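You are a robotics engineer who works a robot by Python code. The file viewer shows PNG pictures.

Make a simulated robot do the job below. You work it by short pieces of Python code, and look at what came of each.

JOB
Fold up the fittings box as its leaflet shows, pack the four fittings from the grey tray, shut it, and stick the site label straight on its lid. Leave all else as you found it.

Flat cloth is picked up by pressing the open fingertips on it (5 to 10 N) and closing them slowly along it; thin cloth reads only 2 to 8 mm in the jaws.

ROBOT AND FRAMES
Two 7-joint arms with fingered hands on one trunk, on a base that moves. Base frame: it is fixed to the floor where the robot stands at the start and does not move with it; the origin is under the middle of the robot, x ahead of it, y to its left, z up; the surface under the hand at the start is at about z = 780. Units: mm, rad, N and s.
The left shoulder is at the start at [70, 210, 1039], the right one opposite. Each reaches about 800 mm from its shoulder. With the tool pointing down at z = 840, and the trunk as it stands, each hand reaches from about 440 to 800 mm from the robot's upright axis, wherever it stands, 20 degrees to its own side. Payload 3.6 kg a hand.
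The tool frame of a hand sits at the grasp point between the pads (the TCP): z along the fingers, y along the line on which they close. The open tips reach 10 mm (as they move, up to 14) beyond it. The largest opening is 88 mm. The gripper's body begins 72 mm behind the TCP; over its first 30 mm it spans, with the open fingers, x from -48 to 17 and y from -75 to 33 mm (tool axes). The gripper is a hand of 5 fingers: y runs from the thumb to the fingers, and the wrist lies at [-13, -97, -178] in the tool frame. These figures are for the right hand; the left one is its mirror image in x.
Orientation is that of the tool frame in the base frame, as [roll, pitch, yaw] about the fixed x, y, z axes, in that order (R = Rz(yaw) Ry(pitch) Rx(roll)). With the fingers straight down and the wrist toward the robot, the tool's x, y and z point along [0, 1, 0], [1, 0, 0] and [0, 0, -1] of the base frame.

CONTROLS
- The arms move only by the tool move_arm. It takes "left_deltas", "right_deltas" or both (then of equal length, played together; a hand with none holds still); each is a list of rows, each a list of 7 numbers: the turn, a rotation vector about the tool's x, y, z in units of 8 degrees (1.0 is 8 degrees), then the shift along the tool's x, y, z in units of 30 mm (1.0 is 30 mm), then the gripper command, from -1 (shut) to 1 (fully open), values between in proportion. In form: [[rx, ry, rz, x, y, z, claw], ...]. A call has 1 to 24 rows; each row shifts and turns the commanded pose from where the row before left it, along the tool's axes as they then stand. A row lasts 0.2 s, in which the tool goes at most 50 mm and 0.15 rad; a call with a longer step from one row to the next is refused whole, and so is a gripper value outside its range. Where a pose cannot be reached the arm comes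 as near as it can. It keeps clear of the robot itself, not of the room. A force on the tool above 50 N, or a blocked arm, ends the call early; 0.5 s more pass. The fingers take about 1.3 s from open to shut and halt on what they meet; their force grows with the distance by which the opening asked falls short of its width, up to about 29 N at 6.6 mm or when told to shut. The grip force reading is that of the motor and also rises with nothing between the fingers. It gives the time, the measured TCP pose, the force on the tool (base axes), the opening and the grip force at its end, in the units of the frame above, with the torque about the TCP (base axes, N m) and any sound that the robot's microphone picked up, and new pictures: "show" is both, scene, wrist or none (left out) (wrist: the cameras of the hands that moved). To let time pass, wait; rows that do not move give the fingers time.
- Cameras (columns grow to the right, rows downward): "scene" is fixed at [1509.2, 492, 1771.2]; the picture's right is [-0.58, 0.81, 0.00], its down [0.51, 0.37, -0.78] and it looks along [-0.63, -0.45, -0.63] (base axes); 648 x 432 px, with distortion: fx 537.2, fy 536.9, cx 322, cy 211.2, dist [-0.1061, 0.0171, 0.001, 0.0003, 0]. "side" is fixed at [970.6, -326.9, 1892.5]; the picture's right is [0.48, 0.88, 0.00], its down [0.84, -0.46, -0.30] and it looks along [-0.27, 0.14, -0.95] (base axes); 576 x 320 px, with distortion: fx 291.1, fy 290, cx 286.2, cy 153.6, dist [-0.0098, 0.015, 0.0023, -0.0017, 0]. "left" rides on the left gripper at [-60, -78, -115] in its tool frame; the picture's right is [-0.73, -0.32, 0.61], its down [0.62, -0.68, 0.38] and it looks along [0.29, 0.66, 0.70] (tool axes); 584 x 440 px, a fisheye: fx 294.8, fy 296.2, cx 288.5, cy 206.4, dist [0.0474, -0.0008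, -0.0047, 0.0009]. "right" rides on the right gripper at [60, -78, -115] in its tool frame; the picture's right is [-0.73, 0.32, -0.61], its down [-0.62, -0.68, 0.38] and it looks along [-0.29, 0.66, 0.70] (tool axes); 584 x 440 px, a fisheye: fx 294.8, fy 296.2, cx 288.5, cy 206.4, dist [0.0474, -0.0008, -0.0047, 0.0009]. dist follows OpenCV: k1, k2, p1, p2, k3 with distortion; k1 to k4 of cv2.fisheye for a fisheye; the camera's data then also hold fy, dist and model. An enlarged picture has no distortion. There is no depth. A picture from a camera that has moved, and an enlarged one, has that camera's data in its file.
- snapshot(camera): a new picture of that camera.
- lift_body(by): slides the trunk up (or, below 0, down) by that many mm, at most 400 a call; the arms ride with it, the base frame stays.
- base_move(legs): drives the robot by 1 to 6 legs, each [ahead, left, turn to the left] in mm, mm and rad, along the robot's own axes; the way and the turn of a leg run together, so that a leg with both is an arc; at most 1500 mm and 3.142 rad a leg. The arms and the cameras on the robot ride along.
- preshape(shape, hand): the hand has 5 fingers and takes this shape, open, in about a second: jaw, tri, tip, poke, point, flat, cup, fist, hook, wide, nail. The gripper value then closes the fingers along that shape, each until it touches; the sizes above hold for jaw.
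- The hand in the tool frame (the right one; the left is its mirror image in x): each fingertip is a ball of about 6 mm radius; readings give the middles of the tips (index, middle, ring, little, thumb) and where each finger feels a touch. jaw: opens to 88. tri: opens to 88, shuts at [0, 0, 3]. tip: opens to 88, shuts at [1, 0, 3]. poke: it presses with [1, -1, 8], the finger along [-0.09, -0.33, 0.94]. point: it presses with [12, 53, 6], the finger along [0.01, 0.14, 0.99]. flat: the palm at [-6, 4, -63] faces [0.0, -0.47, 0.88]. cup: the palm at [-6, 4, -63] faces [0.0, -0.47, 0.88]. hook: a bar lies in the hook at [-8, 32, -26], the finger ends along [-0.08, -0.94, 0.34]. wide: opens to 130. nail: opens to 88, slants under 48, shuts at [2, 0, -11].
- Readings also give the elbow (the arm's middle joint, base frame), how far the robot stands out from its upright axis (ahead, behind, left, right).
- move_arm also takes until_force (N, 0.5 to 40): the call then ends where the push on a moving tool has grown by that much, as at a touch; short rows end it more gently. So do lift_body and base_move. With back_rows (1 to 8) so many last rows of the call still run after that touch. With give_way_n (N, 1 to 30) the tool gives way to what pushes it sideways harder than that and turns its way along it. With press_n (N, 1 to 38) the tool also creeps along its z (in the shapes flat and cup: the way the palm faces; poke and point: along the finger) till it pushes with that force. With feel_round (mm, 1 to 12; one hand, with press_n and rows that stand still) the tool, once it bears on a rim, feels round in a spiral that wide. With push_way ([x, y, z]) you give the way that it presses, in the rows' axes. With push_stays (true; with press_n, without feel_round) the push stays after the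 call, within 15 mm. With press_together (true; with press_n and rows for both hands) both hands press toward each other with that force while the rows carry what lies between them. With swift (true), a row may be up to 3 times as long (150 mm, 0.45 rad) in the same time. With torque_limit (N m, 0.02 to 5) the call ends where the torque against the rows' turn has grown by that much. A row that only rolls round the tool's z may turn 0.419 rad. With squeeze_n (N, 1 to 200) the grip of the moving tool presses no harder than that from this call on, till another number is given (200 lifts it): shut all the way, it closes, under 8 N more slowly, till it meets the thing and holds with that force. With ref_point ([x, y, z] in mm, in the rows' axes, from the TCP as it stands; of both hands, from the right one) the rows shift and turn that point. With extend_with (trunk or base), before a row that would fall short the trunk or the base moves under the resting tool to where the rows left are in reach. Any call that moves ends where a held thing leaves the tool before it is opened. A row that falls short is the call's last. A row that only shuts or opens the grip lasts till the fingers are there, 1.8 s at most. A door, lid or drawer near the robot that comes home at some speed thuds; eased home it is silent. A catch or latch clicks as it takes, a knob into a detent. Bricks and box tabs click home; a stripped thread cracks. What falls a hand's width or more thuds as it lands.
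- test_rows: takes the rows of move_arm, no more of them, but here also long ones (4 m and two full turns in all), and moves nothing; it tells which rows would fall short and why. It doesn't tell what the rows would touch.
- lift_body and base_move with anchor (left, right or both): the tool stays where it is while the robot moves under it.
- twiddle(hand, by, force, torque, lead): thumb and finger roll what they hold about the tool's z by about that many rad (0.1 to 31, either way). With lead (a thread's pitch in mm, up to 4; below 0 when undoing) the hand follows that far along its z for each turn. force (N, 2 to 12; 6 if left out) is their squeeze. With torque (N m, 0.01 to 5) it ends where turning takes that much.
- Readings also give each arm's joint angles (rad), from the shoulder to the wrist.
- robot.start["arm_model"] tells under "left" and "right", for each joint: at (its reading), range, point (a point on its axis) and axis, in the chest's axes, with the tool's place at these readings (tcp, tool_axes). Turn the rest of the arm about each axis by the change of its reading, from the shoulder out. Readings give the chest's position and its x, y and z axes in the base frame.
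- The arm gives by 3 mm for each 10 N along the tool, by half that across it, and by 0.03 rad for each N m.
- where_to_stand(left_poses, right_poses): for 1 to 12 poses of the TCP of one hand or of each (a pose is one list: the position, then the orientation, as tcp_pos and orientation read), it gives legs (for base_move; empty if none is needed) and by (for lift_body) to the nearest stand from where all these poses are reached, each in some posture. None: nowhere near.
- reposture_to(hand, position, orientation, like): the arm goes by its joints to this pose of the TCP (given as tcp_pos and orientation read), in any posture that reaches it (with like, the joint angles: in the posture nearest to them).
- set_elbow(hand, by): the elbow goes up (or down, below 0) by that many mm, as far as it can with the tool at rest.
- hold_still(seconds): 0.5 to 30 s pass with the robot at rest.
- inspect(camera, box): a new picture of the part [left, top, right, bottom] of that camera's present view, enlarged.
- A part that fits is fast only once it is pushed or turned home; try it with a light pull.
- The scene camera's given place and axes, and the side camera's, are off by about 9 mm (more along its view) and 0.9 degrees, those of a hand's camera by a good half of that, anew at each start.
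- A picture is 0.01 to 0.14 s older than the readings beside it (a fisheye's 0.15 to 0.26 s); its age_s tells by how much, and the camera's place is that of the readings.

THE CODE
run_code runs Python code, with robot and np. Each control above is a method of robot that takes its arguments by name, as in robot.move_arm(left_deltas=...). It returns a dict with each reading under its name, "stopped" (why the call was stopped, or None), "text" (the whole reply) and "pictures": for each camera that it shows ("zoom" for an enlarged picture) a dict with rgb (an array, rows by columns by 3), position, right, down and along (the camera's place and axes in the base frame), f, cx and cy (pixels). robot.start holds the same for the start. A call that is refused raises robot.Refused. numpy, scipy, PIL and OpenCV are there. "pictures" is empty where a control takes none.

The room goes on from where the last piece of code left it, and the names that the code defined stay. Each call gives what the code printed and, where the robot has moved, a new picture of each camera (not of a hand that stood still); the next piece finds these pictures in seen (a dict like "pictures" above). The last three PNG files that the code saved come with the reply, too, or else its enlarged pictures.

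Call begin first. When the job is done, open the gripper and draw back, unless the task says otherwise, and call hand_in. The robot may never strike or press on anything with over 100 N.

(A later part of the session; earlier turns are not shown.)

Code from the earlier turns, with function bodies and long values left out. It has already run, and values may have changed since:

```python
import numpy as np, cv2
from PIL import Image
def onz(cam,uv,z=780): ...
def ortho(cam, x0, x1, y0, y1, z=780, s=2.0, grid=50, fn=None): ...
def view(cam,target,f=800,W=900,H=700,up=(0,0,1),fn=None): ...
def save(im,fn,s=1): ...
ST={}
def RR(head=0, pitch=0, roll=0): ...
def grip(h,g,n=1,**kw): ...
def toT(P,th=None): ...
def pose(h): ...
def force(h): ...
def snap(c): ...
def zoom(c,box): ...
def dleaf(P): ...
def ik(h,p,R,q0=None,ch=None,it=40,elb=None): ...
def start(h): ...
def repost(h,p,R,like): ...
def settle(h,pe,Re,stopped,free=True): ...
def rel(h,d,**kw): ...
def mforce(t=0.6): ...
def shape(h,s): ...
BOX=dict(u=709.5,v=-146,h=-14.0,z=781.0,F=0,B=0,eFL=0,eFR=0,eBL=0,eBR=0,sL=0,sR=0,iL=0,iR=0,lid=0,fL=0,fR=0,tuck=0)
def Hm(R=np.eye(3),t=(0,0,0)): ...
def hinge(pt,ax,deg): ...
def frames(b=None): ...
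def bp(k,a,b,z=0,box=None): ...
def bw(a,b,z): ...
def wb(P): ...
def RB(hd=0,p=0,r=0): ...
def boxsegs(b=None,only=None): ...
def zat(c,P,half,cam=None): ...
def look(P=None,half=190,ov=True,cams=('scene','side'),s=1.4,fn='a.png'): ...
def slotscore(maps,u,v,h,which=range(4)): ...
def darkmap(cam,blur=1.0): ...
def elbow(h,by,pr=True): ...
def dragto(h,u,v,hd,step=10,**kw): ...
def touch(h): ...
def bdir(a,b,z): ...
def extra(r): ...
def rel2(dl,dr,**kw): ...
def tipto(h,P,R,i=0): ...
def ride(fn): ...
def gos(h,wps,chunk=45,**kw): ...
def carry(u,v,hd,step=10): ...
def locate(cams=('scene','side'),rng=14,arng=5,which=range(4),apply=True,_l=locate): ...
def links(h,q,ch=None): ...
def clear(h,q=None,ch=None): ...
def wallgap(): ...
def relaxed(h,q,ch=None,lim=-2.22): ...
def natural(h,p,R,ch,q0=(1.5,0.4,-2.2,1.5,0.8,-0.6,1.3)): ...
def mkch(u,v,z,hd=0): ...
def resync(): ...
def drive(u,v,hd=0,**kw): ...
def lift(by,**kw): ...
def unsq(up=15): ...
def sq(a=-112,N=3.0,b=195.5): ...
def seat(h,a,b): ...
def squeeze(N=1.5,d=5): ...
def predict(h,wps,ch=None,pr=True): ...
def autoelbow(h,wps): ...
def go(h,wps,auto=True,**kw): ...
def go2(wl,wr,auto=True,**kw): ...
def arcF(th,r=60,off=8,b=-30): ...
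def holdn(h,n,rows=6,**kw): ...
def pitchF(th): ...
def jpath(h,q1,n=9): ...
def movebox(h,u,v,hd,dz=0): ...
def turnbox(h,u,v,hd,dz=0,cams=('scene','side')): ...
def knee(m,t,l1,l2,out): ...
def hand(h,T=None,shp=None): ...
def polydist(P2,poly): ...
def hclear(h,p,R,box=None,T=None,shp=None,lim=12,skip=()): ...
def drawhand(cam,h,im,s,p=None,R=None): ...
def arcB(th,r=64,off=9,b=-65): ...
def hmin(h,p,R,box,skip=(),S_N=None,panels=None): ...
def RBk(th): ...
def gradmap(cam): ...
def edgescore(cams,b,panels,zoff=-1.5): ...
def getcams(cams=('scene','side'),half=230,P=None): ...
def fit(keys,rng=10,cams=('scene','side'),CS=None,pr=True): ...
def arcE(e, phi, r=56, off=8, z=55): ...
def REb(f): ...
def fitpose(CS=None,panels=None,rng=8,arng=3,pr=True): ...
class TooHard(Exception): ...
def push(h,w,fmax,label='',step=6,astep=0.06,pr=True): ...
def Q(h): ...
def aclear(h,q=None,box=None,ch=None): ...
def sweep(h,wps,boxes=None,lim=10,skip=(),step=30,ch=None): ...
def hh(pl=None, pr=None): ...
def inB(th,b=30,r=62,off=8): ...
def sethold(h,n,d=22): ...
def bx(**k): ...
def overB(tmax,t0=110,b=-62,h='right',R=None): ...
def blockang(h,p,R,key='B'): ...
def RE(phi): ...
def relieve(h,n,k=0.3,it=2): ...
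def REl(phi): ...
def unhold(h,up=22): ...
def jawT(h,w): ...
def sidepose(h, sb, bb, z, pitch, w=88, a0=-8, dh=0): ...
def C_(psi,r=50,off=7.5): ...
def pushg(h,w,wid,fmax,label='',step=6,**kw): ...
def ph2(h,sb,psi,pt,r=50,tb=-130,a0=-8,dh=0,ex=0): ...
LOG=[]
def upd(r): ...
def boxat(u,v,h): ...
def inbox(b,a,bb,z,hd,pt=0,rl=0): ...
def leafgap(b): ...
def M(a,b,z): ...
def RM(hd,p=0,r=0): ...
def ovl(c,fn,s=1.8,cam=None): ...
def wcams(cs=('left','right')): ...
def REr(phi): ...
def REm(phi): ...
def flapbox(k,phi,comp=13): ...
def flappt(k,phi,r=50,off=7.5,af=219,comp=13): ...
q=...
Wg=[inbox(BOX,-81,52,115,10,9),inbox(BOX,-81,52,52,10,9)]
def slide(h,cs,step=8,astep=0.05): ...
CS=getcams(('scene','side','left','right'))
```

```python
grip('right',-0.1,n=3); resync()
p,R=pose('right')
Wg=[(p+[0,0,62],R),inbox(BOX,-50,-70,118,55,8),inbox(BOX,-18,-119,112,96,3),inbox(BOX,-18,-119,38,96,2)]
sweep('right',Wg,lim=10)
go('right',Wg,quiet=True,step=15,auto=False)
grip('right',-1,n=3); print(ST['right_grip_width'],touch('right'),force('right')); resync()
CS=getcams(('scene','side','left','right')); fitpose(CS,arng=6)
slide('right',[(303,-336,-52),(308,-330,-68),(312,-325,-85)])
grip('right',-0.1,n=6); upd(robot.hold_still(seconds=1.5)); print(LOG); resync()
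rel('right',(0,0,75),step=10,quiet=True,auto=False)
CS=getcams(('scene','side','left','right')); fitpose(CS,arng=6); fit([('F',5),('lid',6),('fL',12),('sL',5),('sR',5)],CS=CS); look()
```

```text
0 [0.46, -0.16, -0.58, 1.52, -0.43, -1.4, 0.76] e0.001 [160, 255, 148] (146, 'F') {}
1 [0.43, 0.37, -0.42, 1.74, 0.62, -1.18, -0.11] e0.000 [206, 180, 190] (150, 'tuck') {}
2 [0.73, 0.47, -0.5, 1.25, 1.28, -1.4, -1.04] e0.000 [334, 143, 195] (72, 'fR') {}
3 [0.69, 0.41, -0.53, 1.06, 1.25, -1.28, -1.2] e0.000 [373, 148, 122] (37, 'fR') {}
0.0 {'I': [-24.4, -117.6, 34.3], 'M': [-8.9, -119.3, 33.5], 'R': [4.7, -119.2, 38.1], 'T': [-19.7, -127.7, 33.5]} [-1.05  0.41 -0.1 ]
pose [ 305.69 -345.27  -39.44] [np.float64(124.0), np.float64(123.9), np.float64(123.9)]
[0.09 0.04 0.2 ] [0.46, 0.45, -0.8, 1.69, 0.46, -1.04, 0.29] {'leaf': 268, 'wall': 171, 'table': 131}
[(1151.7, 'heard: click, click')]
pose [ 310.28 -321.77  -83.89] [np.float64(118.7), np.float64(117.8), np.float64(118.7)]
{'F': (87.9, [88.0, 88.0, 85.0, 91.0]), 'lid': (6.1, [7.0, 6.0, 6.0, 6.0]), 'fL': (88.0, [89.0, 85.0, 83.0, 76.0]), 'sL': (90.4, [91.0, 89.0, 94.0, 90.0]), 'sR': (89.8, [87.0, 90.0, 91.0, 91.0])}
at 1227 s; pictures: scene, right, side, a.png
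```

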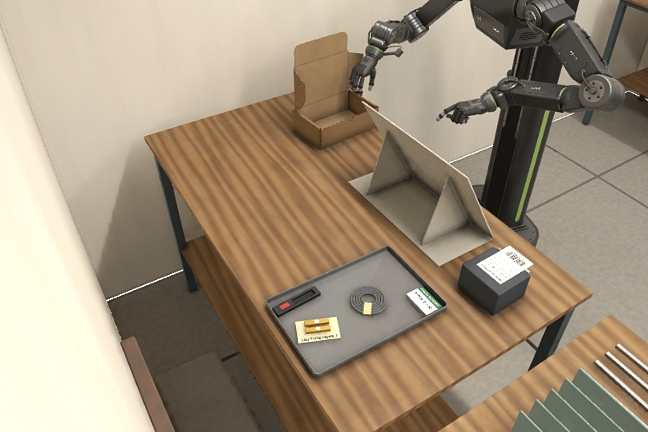

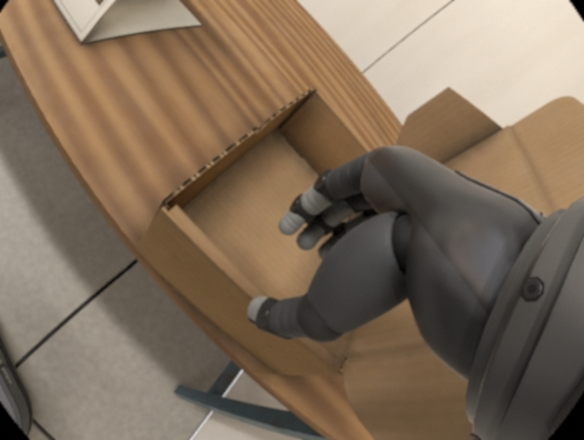

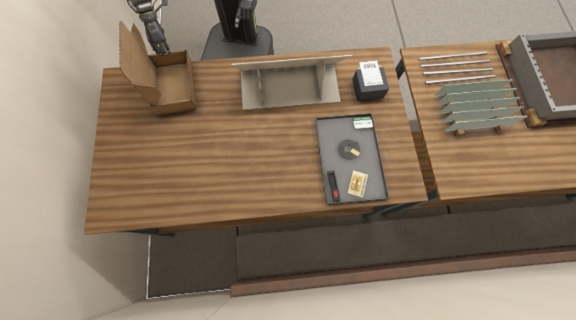

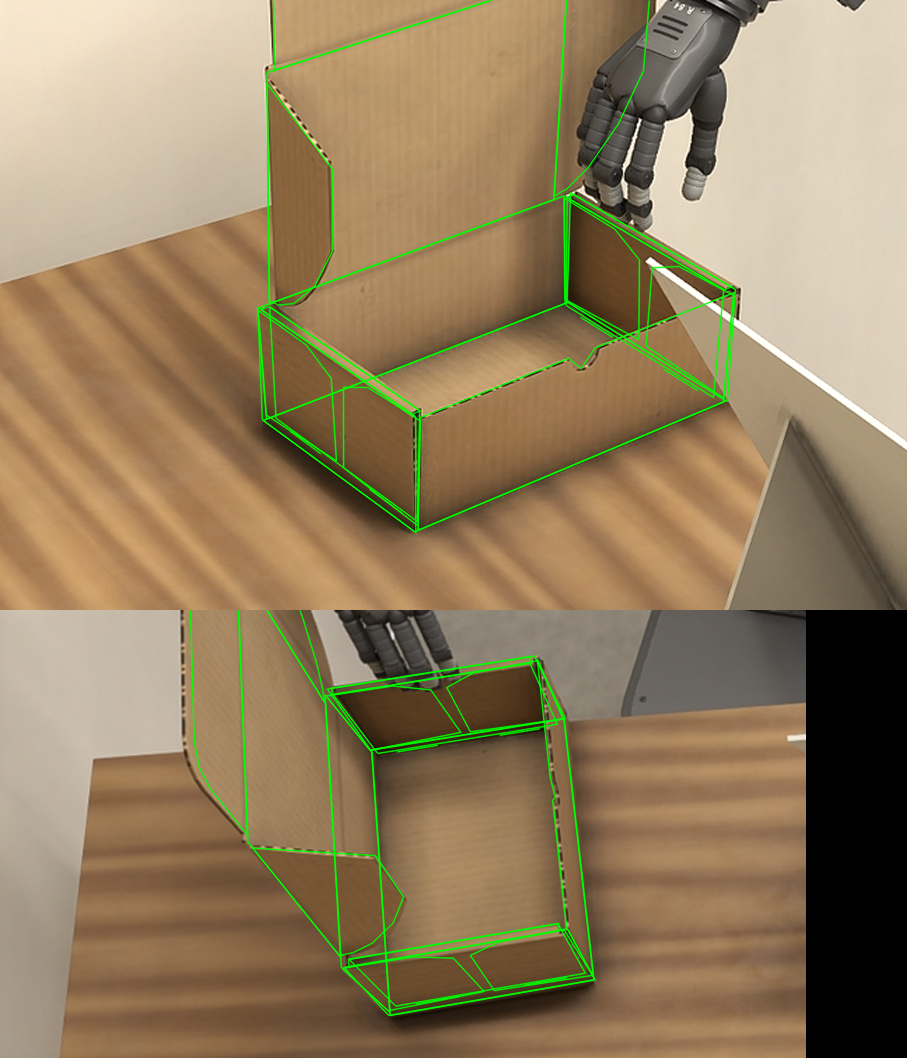

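```python
go('right',[(pose('right')[0]+bdir(10,-90,25),RB(90,20,0))],quiet=True,auto=False)
shape('right','point'); upd(robot.hold_still(seconds=0.6))
drive(-275,-180,-18,anchor='both'); resync()
Rl=RB(18,-11,0)
Wh=[tipto('left',bw(-110,-40,135),RB(35,12,0)),tipto('left',bw(5,25,125),RB(20,0,0)),tipto('left',bw(17,30,22),Rl)]
sweep('left',Wh,lim=14); hl=tipto('left',bw(17,30,6),Rl)
LID0=BOX['lid']
W=[tipto('right',bw(40,-232,140),RB(92,25,0)),tipto('right',bw(108,-228,142),RB(96,25,0)),tipto('right',flappt('fR',-12,56,12),RB(100,25,0))]
phf=[15,30,45,60,73,86,98,108,114]
def REf(phi): return RB(np.interp(phi,[0,60,90,125],[98,88,80,70]),25,0)
Wa=[tipto('right',flappt('fR',p,54,af=222,comp=17),REf(p)) for p in phf]
sweep('right',W+Wa,boxes=[{}]*3+[flapbox('fR',p,17) for p in phf],lim=3); print([hh(hl,w)[0] for w in W+Wa])
print(hclear('left',*hl,box={**flapbox('fR',40),'lid':25},lim=25,skip=('bot','F')))
```

```text
base T [-274.15 -179.03] hd -18.3 None {'leaf': 186, 'wall': 669, 'table': 236} {'leaf': 340, 'wall': 115, 'table': 257} 155
0 [0.53, 1.02, -0.91, 2.1, 0.61, -0.78, 0.54] e0.001 [122, 535, 188] (227, 'F') {}
1 [0.98, 0.56, -1.09, 1.42, 1.12, -0.98, -0.08] e0.000 [122, 434, 198] (167, 'tuck') {}
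2 [0.99, 0.32, -1.18, 0.96, 1.15, -0.97, -0.3] e0.000 [116, 415, 128] (98, 'fL') {}
0 [-0.21, 0.85, -0.59, 2.44, -0.12, -0.77, 0.74] e0.000 [361, 50, 261] (216, 'fR') {}
1 [-0.17, 1.11, -0.49, 2.32, 0.11, -0.5, 0.78] e0.000 [439, 1, 274] (221, 'fR') {}
2 [0.23, 1.01, -0.75, 2.14, 0.36, -0.51, 0.58] e0.000 [444, 0, 227] (161, 'fR') {}
3 [0.12, 0.85, -0.7, 2.24, 0.13, -0.71, 0.66] e0.000 [408, 15, 230] (162, 'fR') {'Id/fR': -1}
4 [0.09, 0.74, -0.72, 2.25, 0.02, -0.8, 0.67] e0.000 [386, 55, 229] (167, 'fR') {'Id/fR': -1}
5 [0.08, 0.66, -0.73, 2.24, -0.05, -0.86, 0.68] e0.000 [373, 73, 225] (168, 'fR') {'Id/fR': -1}
6 [0.09, 0.59, -0.74, 2.22, -0.11, -0.92, 0.69] e0.000 [361, 89, 221] (170, 'fR') {'Id/fR': -1}
7 [0.1, 0.51, -0.74, 2.2, -0.18, -0.99, 0.7] e0.000 [352, 108, 217] (171, 'fR') {'Id/fR': -1}
8 [0.11, 0.44, -0.75, 2.18, -0.24, -1.05, 0.71] e0.000 [345, 125, 214] (172, 'fR') {'Id/fR': -1}
9 [0.13, 0.37, -0.75, 2.14, -0.3, -1.1, 0.73] e0.000 [340, 141, 210] (171, 'fR') {'Id/fR': -1}
10 [0.14, 0.32, -0.75, 2.11, -0.34, -1.13, 0.74] e0.000 [336, 153, 206] (168, 'fR') {'Id/fR': -1}
11 [0.15, 0.29, -0.75, 2.09, -0.37, -1.15, 0.75] e0.001 [335, 160, 204] (165, 'fR') {'Id/fR': -1}
[186, 226, 182, 151, 134, 123, 112, 102, 95, 90, 88, 88]
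{'Id/bot': 0, 'Id/table': 3, 'Im/bot': 16, 'Tb/F': 20, 'Mm/bot': 23, 'Mp/bot': 23}
at 1233 s; pictures: scene, right, side
```

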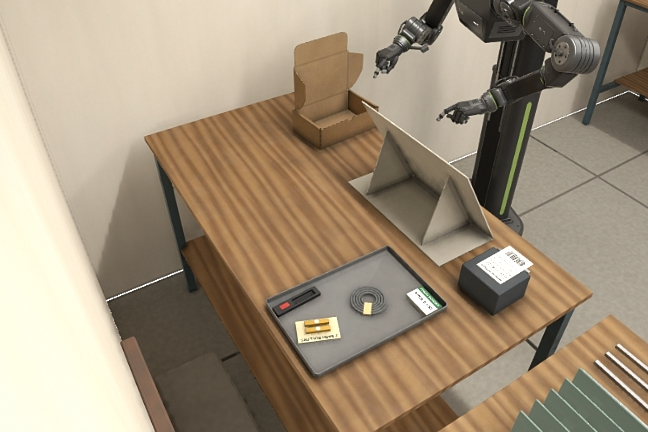

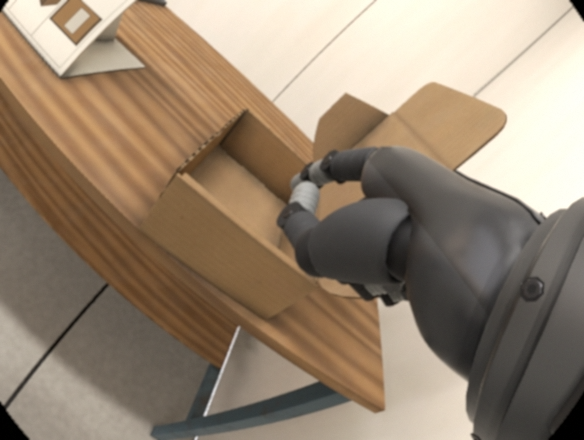

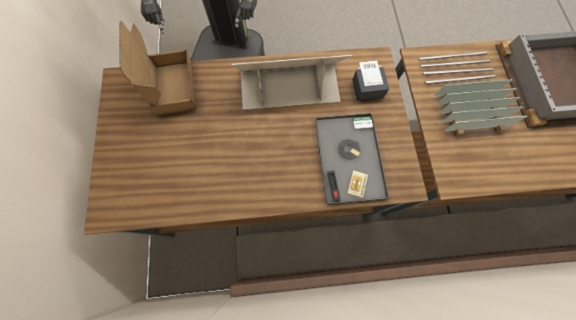

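```python
elbow('right',-70); print(Q('right'))
def REf(phi): return RB(np.interp(phi,[0,60,90,125],[90,86,80,70]),25,0)
W=[tipto('right',bw(40,-228,140),RB(86,25,0)),tipto('right',bw(100,-222,142),RB(88,25,0)),tipto('right',flappt('fR',-10,57,11),RB(92,25,0))]
Wa=[tipto('right',flappt('fR',p,54,af=222,comp=17),REf(p)) for p in phf]
ch=mkch(-290,-135,1228,-22)
Rl=RB(22,-11,0); hl=tipto('left',bw(14,20,6),Rl)
sweep('left',[Wh[0],hl],ch=ch)
sweep('right',W+Wa[::3],boxes=[{}]*3+[flapbox('fR',p,17) for p in phf[::3]],lim=8,ch=ch); print([hh(hl,w)[0] for w in W+Wa])
```

```text
right elbow -> [-298. -455.  922.] {'leaf': 340, 'wall': 192, 'table': 256}
[-0.1, 0.24, -0.56, 2.34, -0.06, -1.14, 0.24]
0 [0.56, 0.96, -0.93, 2.05, 0.55, -0.83, 0.61] e0.000 [122, 535, 188] (227, 'F') {}
1 [0.97, 0.27, -1.18, 0.87, 1.08, -0.91, -0.18] e0.000 [114, 417, 112] (83, 'F') {'Mm/F': 0, 'Mp/F': 6, 'Rp/F': 7, 'Rm/F': 0, 'Tp/F': 2, 'Td/F': 7, 'Md/F': 0, 'Rd/F': 1, 'Lm/F': 2, 'Lp/F': 3, 'Ld/F': 6, 'Tb/F': 4, 'Id/bot': 1, 'Id/table': 3}
0 [-0.29, 0.51, -0.32, 2.36, 0.17, -0.81, 0.23] e0.000 [366, 178, 264] (216, 'fR') {}
1 [-0.21, 0.71, -0.24, 2.25, 0.43, -0.69, 0.21] e0.000 [431, 121, 275] (211, 'fR') {}
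2 [0.05, 0.68, -0.39, 2.07, 0.54, -0.7, 0.13] e0.000 [438, 108, 233] (158, 'fR') {}
3 [-0.01, 0.54, -0.4, 2.15, 0.32, -0.8, 0.21] e0.000 [404, 127, 235] (159, 'fR') {'Id/fR': -1, 'Im/fR': 4}
4 [-0.01, 0.36, -0.46, 2.13, 0.11, -0.87, 0.24] e0.000 [360, 169, 222] (169, 'fR') {'Id/fR': -1, 'Im/fR': 7}
5 [0.03, 0.16, -0.47, 2.06, -0.12, -0.96, 0.3] e0.000 [340, 218, 210] (171, 'fR') {'Id/fR': -1, 'Im/fR': 6}
[167, 203, 170, 139, 122, 110, 99, 91, 84, 80, 79, 79]
at 1234 s; pictures: scene, side
```

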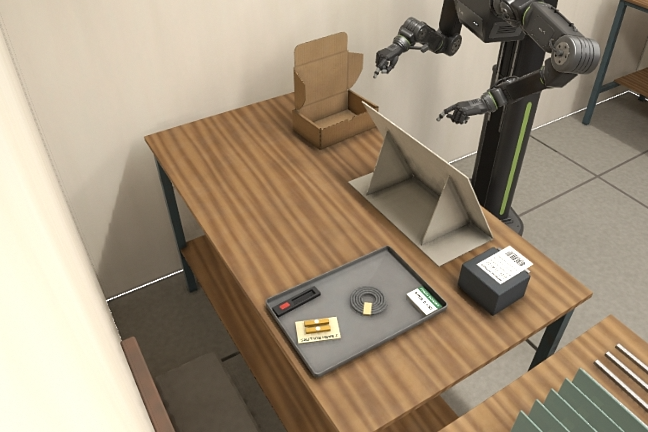

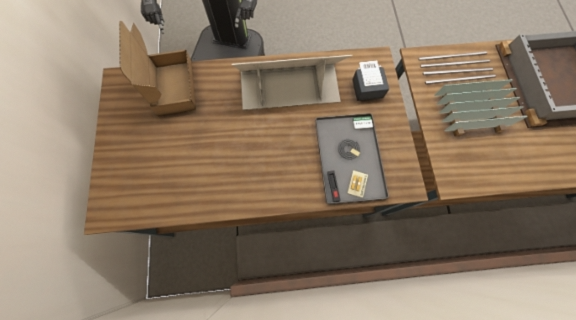

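```python
drive(-285,-140,-22,anchor='both'); resync()
Wh=[tipto('left',bw(-110,-40,135),RB(35,12,0)),tipto('left',bw(5,20,125),RB(22,0,0)),tipto('left',bw(14,20,22),Rl)]
sweep('left',Wh,lim=10)
go('left',Wh,quiet=True); sethold('left',15); relieve('left',15)
z3=zoom('left',[430,0,584,200]); Image.fromarray(z3['rgb']).save('z0.png')
go('right',W,quiet=True,step=18); print(Q('right'),clear('right'))
for p,w in zip(phf,Wa):
    push('right',w,6,'f%d'%p)
go('right',[tipto('right',flappt('fR',p,54,af=222,comp=4),REf(p)) for p in (100,85,70,55)],quiet=True,step=10); print(touch('right'))
BOX.update(fR=86,lid=9); CS=getcams(('scene','side','right')); fit([('lid',10),('fR',15),('fL',8)],CS=CS); look(bw(40,0,150))
```

```text
base T [-286.34 -141.14] hd -22.0 None {'leaf': 187, 'wall': 697, 'table': 238} {'leaf': 342, 'wall': 208, 'table': 258} 252
0 [0.55, 0.99, -0.93, 2.07, 0.55, -0.82, 0.62] e0.000 [122, 535, 188] (227, 'F') {}
1 [0.99, 0.55, -1.09, 1.4, 1.05, -0.97, 0.03] e0.000 [127, 433, 198] (166, 'tuck') {}
2 [0.98, 0.33, -1.18, 0.99, 1.07, -0.96, -0.12] e0.000 [121, 417, 128] (99, 'F') {}
holder left [13.09 19.55  4.4 ] {'I': [13.9, 20.4, 0.2]} True
left [ 317.5  -281.86  797.2 ] hpr [-61.7  -9.2  -0. ] F [-2.31  4.78 16.3 ] w 80.5 gf 0.0 elb [ 114.   -1. 1060.]
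relieve [-2.53  6.53 15.6 ] [12.91 21.31  4.95]
relieve [-1.25  4.36 15.  ] [13.6  20.23  5.81]
[0.04, 0.65, -0.39, 2.1, 0.51, -0.73, 0.14] {'leaf': 436, 'wall': 109, 'table': 235}
f15 Fbox [ 2.2   0.01 -0.18] {'I': [60.2, -161.4, 136.4]}
f30 Fbox [ 3.14 -0.55  0.36] {'I': [38.9, -154.4, 130.5]}
f45 Fbox [ 2.41 -1.55  0.61] {'I': [29.5, -151.8, 129.2]}
f60 Fbox [ 1.53 -1.31  0.34] {'I': [23.3, -138.3, 130.1]}
f73 Fbox [ 1.12 -1.75 -0.31] {'I': [20.1, -129.6, 133.5]}
f86 Fbox [ 0.23 -1.75 -0.38] {'I': [18.2, -117.1, 135.9]}
f98 Fbox [ 0.02 -2.04 -0.95] {'I': [28.1, -105.4, 139.0]}
f108 Fbox [-0.14 -1.71  0.17] {'I': [33.9, -95.7, 141.7]}
f114 Fbox [-0.74 -2.31  0.39] {'I': [34.2, -92.5, 141.4]}
{}
{'lid': (5.5, [6.0, 6.0, 5.0]), 'fR': (84.0, [78.0, 85.0, 101.0]), 'fL': (88.2, [88.0, 85.0, 96.0])}
at 1269 s; pictures: scene, right, left, side, z0.png, a.png
```

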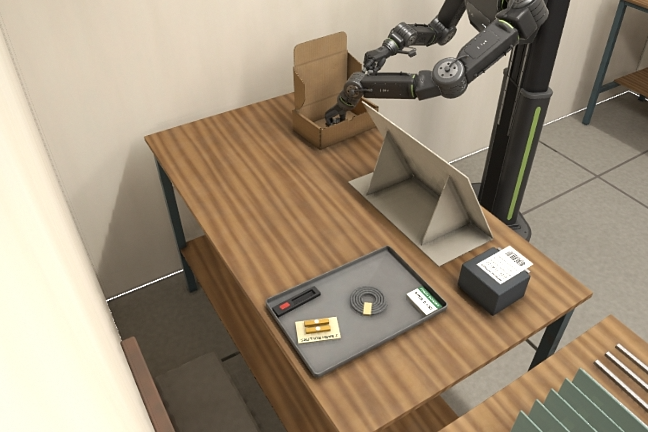

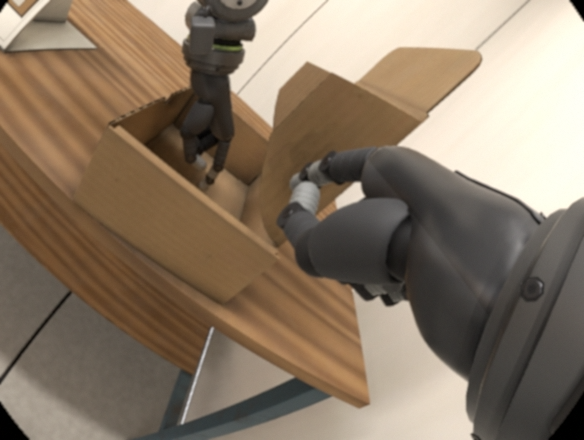

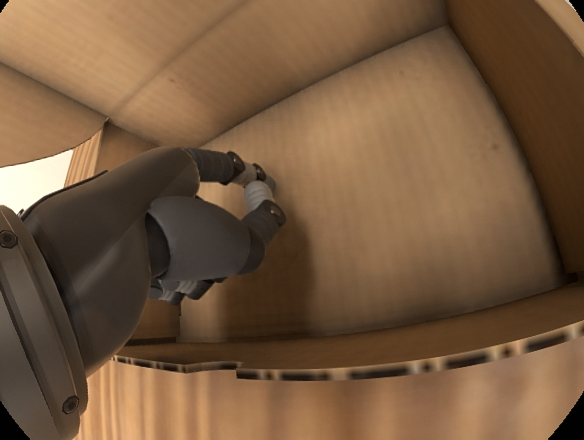

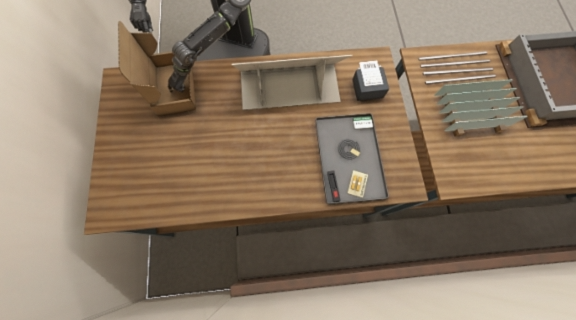

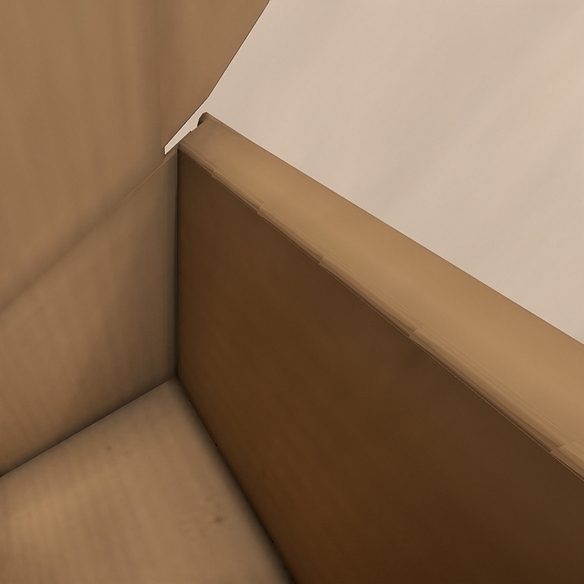

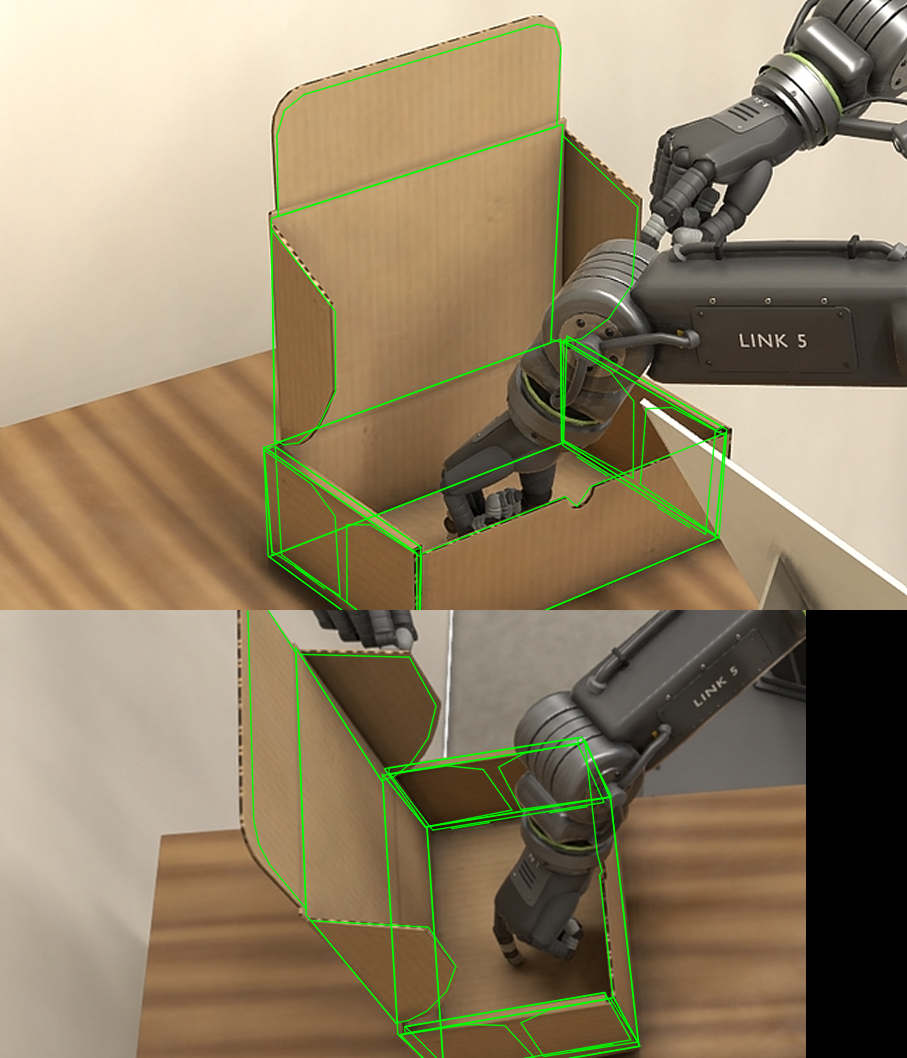

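```python
LID0=6
for p in (85,105,119):
    push('right',tipto('right',flappt('fR',p,54,af=222,comp=12),REf(p)),6,'f%d'%p)
go('right',[tipto('right',flappt('fR',p,54,af=222,comp=4),REf(p)) for p in (100,85,70)]+[tipto('right',bw(20,-230,140),RB(84,24,0))],quiet=True,step=12)
unhold('left')
go('left',[tipto('left',bw(5,20,125),RB(22,0,0)),tipto('left',bw(-130,-60,140),RB(38,14,0))],quiet=True)
BOX.update(fR=87); CS=getcams(('scene','side','left','right')); fitpose(CS,rng=4,arng=2); fit([('lid',6),('fR',10),('fL',8)],CS=CS)
zs=zat('scene',np.array([680,350,790.]),260); zd=zat('side',np.array([680,350,790.]),260)
ortho(zs,470,900,200,510,z=785,s=2.6,fn='o1.png'); ortho(zd,470,900,200,510,z=785,s=2.6,fn='o2.png'); save(zs['rgb'],'z0.png',1.6)
```

```text
f85 Fbox [ 0.22 -0.18 -0.17] {'I': [22.1, -115.3, 139.4]}
f105 Fbox [-0.28 -1.07 -0.23] {'I': [32.6, -101.2, 139.3]}
f119 Fbox [-1.   -2.08 -0.26] {'I': [35.2, -84.8, 141.9]}
unhold [-0.22  1.    2.1 ]
pose [ 307.23 -320.91  -84.15] [np.float64(123.2), np.float64(122.8), np.float64(123.2)]
{'lid': (5.1, [4.0, 4.0, 5.0, 5.0]), 'fR': (93.1, [90.0, 94.0, 96.0, 94.0]), 'fL': (86.1, [88.0, 82.0, 80.0, 94.0])}
at 1290 s; pictures: scene, right, left, side, o1.png, o2.png, z0.png
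```

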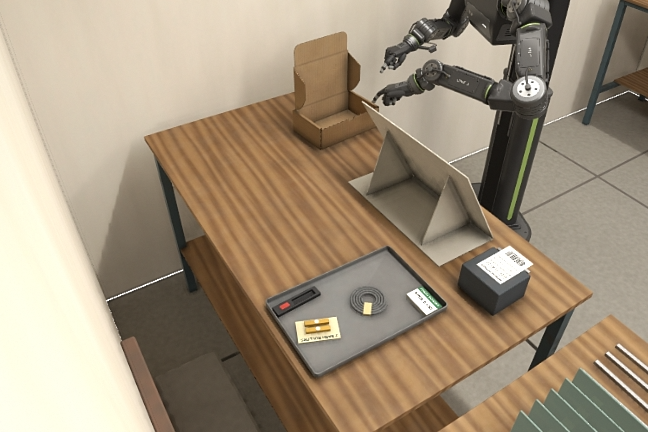

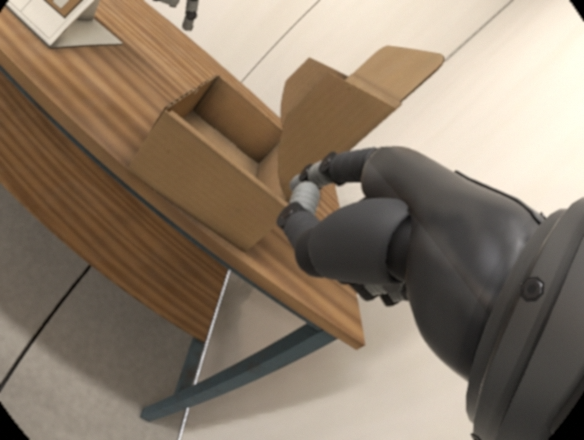

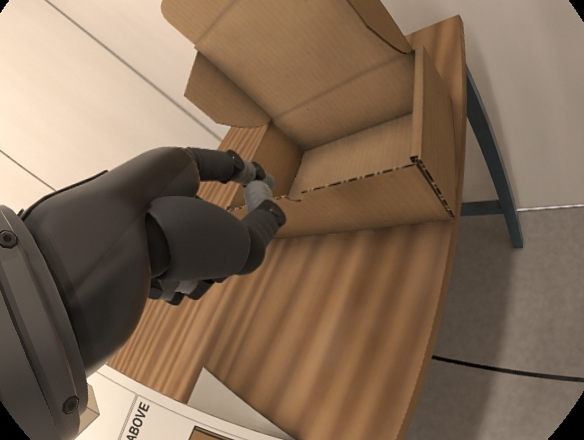

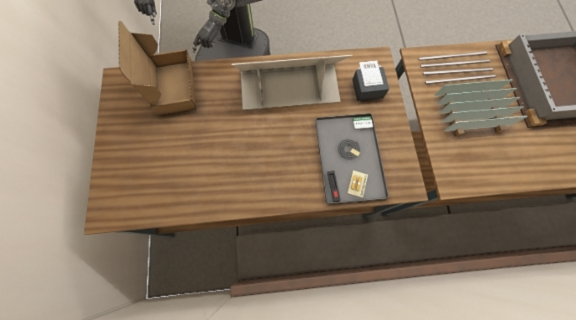

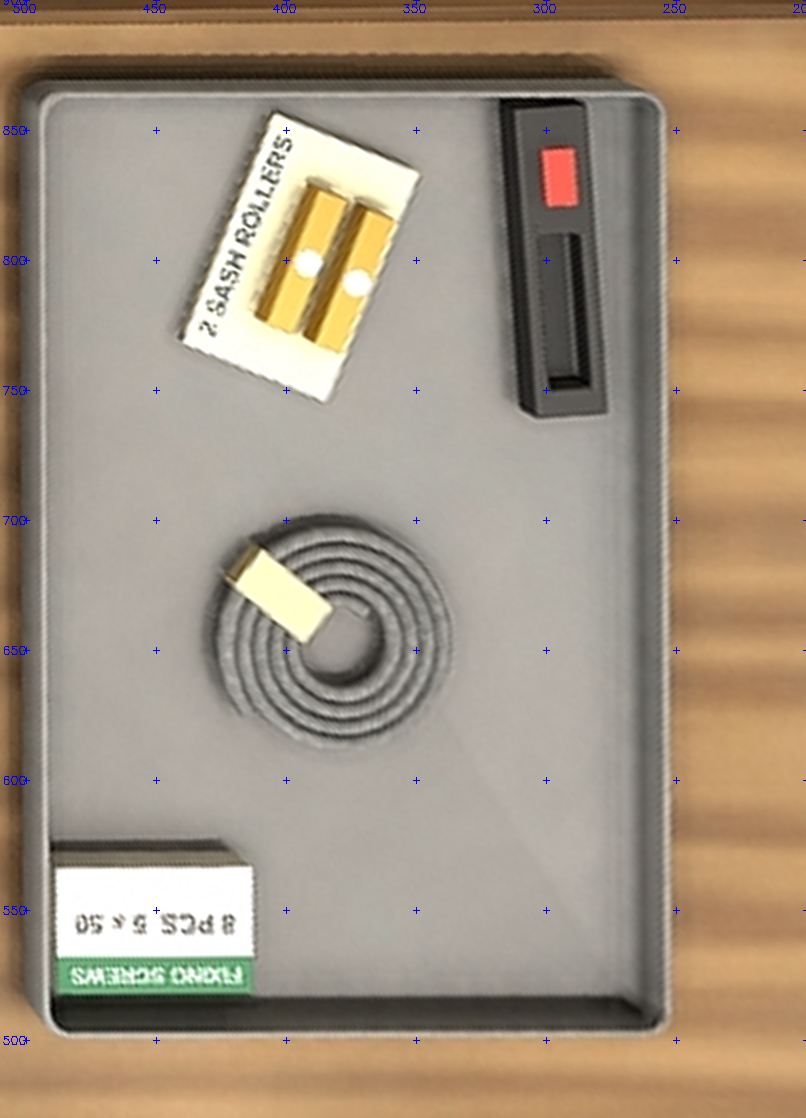

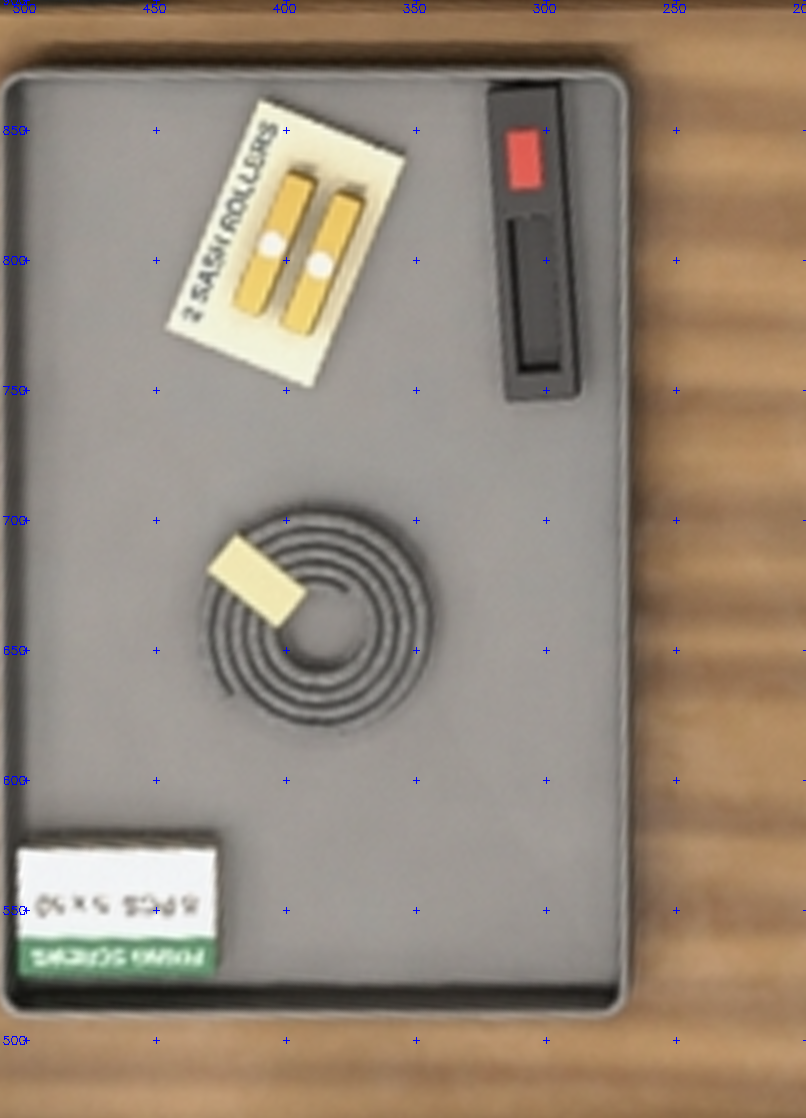

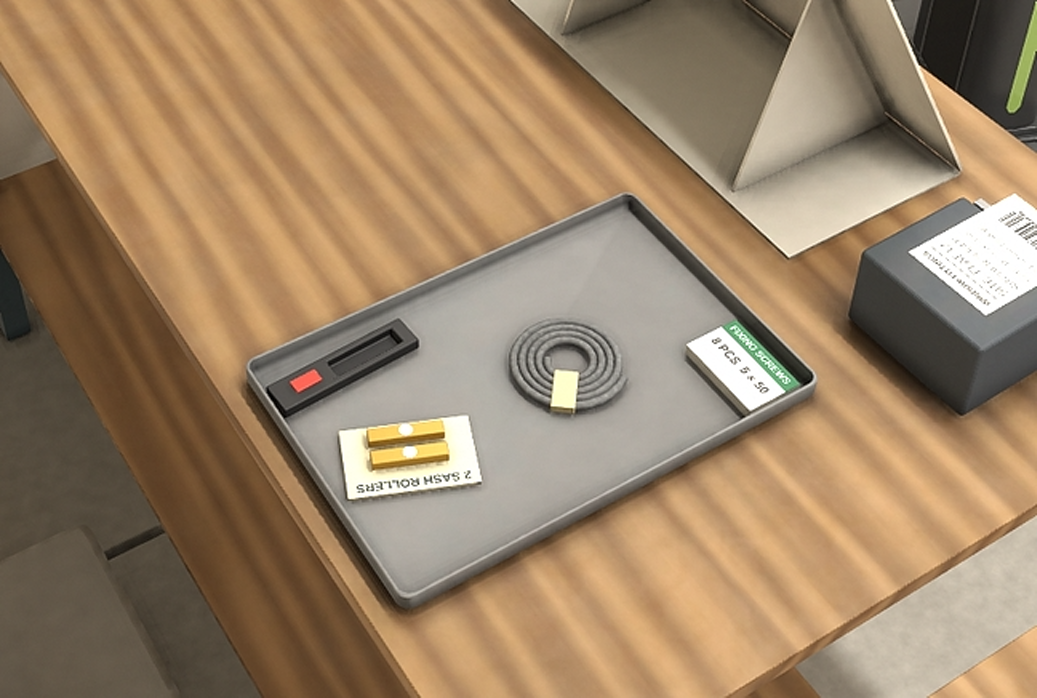

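```python
print(ST['robot x, y, heading'],ST['stands out'])
zs=zoom('side',[180,0,330,90]); save(zs['rgb'],'z0.png',1.5)
zc=zoom('scene',[400,150,648,432]); save(zc['rgb'],'z1.png',1.5)
c=snap('scene'); 
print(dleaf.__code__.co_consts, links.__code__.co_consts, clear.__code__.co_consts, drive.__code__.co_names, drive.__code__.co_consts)
```

```text
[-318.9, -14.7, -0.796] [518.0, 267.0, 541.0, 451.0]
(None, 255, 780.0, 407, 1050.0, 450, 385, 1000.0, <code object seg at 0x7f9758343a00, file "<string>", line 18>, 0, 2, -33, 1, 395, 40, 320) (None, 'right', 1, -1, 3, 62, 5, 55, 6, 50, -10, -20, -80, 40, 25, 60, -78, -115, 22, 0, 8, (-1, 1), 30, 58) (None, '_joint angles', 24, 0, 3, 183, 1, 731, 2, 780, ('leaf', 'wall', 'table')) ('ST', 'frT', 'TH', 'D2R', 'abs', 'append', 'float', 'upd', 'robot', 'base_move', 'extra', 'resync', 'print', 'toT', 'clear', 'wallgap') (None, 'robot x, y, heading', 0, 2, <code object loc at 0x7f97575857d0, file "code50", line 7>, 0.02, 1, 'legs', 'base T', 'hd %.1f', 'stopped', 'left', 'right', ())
at 1290 s; pictures: z0.png, z1.png
```

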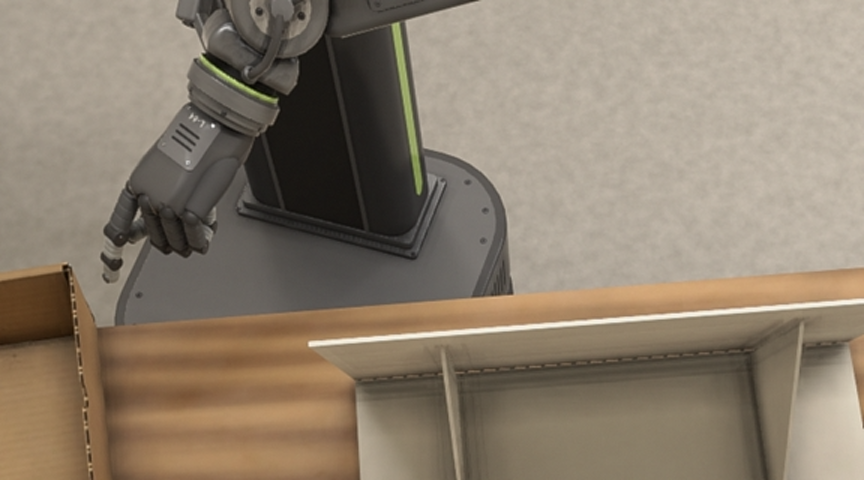

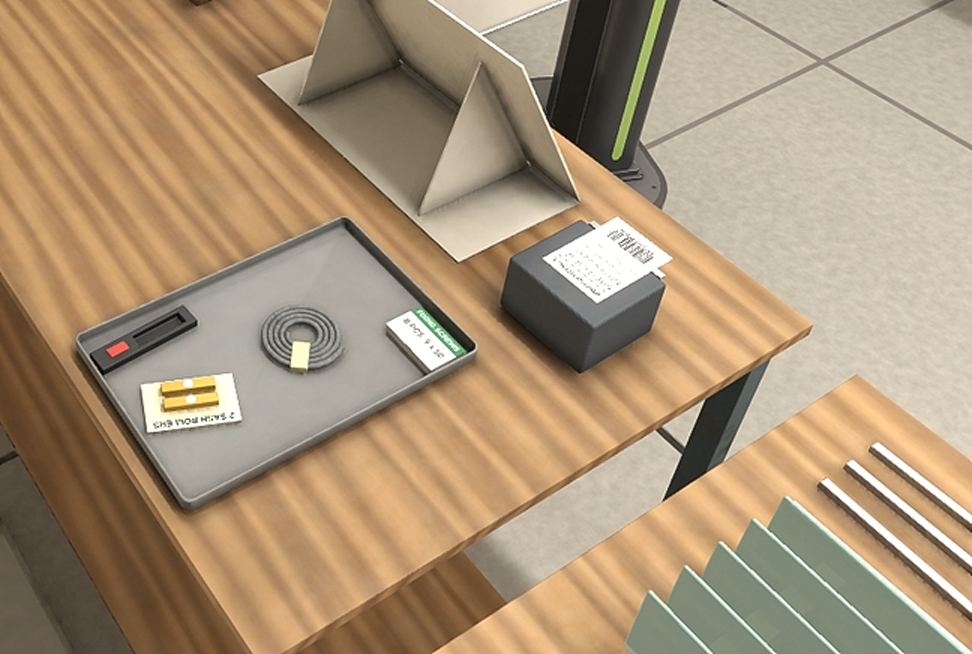

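```python
def basepose():
    x,y,h=ST['robot x, y, heading']; c=toT(np.array([x,y,0.])); return c[0],c[1],np.degrees(h)+23.6
def rob(f,l,z,hd=0,pt=24,rl=0,st=None):
    u,v,h=st or basepose(); t=np.radians(h)
    return np.array([u+f*np.cos(t)-l*np.sin(t),v+f*np.sin(t)+l*np.cos(t),z]),RR(h+hd,pt,rl)
print(basepose())
wl=rob(380,190,900,-10); wr=rob(380,-190,900,10)
sweep('left',[wl]); sweep('right',[wr])
go('left',[wl],quiet=True); go('right',[wr],quiet=True)
drive(-520,-60,0); drive(-520,300,0)
zs=zoom('side',[250,0,450,90]); save(zs['rgb'],'z0.png',1.5)
c=snap('scene'); 
cl=snap('left'); view(cl,np.array([300,450,300.]),f=450,fn='v.png')
```

```text
(np.float64(-286.3429436788118), np.float64(-141.14183860695871), np.float64(-22.00744049241353))
0 [-0.13, 1.11, -0.7, 2.46, -0.37, -0.95, 1.29] e0.000 [136, 568, 193] (252, 'F') {}
0 [-0.44, 0.74, -0.28, 2.46, -0.16, -0.84, 0.76] e0.000 [422, 126, 296] (289, 'fR') {}
base T [-518.55  -55.76] hd 0.2 None {'leaf': 385, 'wall': 802, 'table': 430} {'leaf': 439, 'wall': 180, 'table': 430} 200
base T [-515.05  298.68] hd -0.2 None {'leaf': 397, 'wall': 1158, 'table': 432} {'leaf': 389, 'wall': 538, 'table': 434} 557
at 1298 s; pictures: scene, right, left, side, z0.png, v.png
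```

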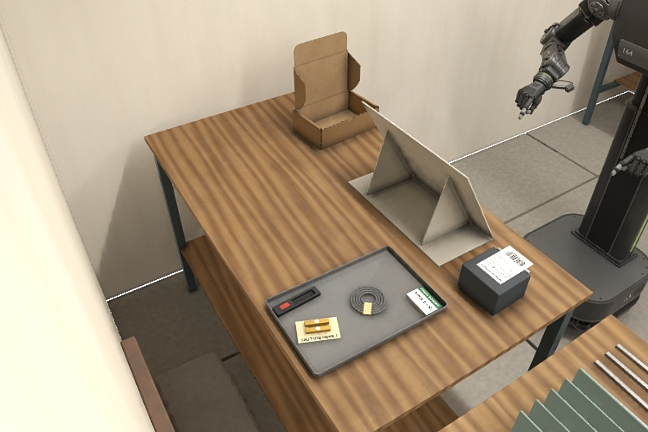

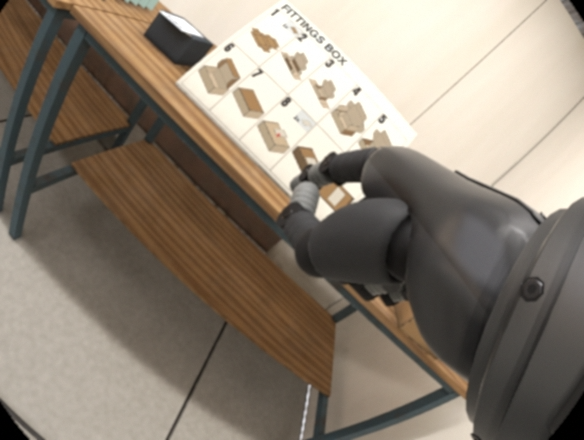

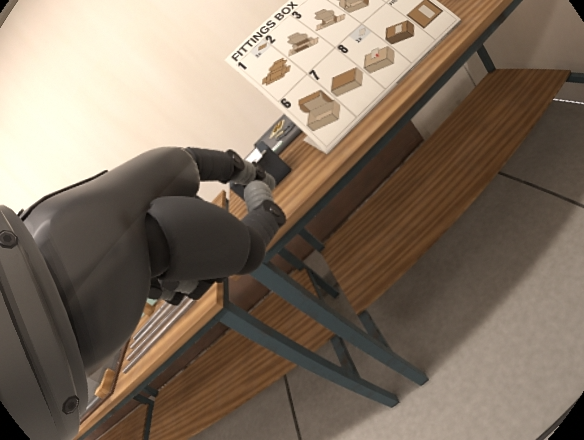

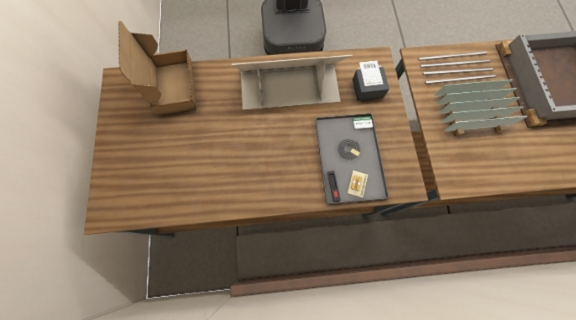

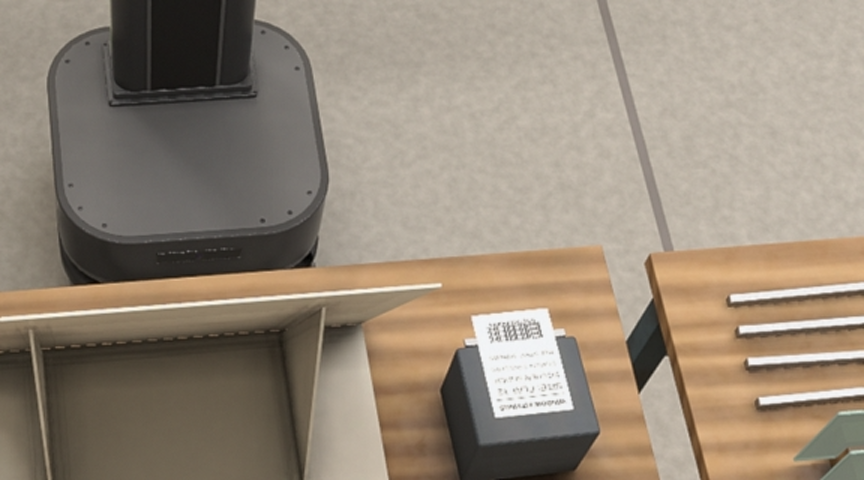

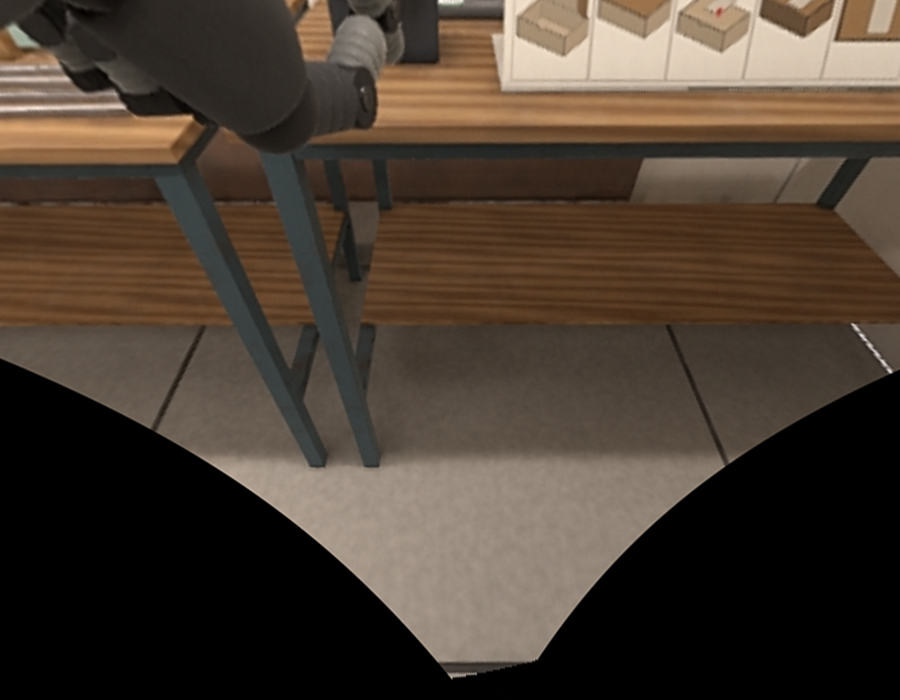

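```python
cs=snap('scene'); cd=snap('side'); cr=snap('right'); cl=snap('left')
# plate top height from two views of the column foot's front corners
zc=zoom('scene',[500,150,648,350]); save(zc['rgb'],'z1.png',1.2)
for z in (220,250,280):
    print(z,[np.round(onz(zs,np.array(p)/1.5,z)-[-515,299,0]) for p in [(50,85),(328,180),(185,238),(108,105),(257,95)]])
print('leg feet',onz(cl,(424,382),0),onz(cl,(394,403),0),onz(cr,(16,236),0))
zl=zoom('left',[290,0,470,140]); save(zl['rgb'],'z2.png',1.5)
```

```text
220 [array([[-132., -223.,  220.]]), array([[102., 219., 220.]]), array([[196., -26., 220.]]), array([[ -82., -128.,  220.]]), array([[-81., 123., 220.]])]
250 [array([[-102., -222.,  250.]]), array([[128., 212., 250.]]), array([[220., -29., 250.]]), array([[ -53., -130.,  250.]]), array([[-53., 117., 250.]])]
280 [array([[ -72., -222.,  280.]]), array([[153., 204., 280.]]), array([[244., -32., 280.]]), array([[ -24., -131.,  280.]]), array([[-24., 111., 280.]])]
leg feet [[201.25 631.94   0.  ]] [[205.86 757.62   0.  ]] [[219.27 623.8    0.  ]]
at 1298 s; pictures: z1.png, z2.png
```

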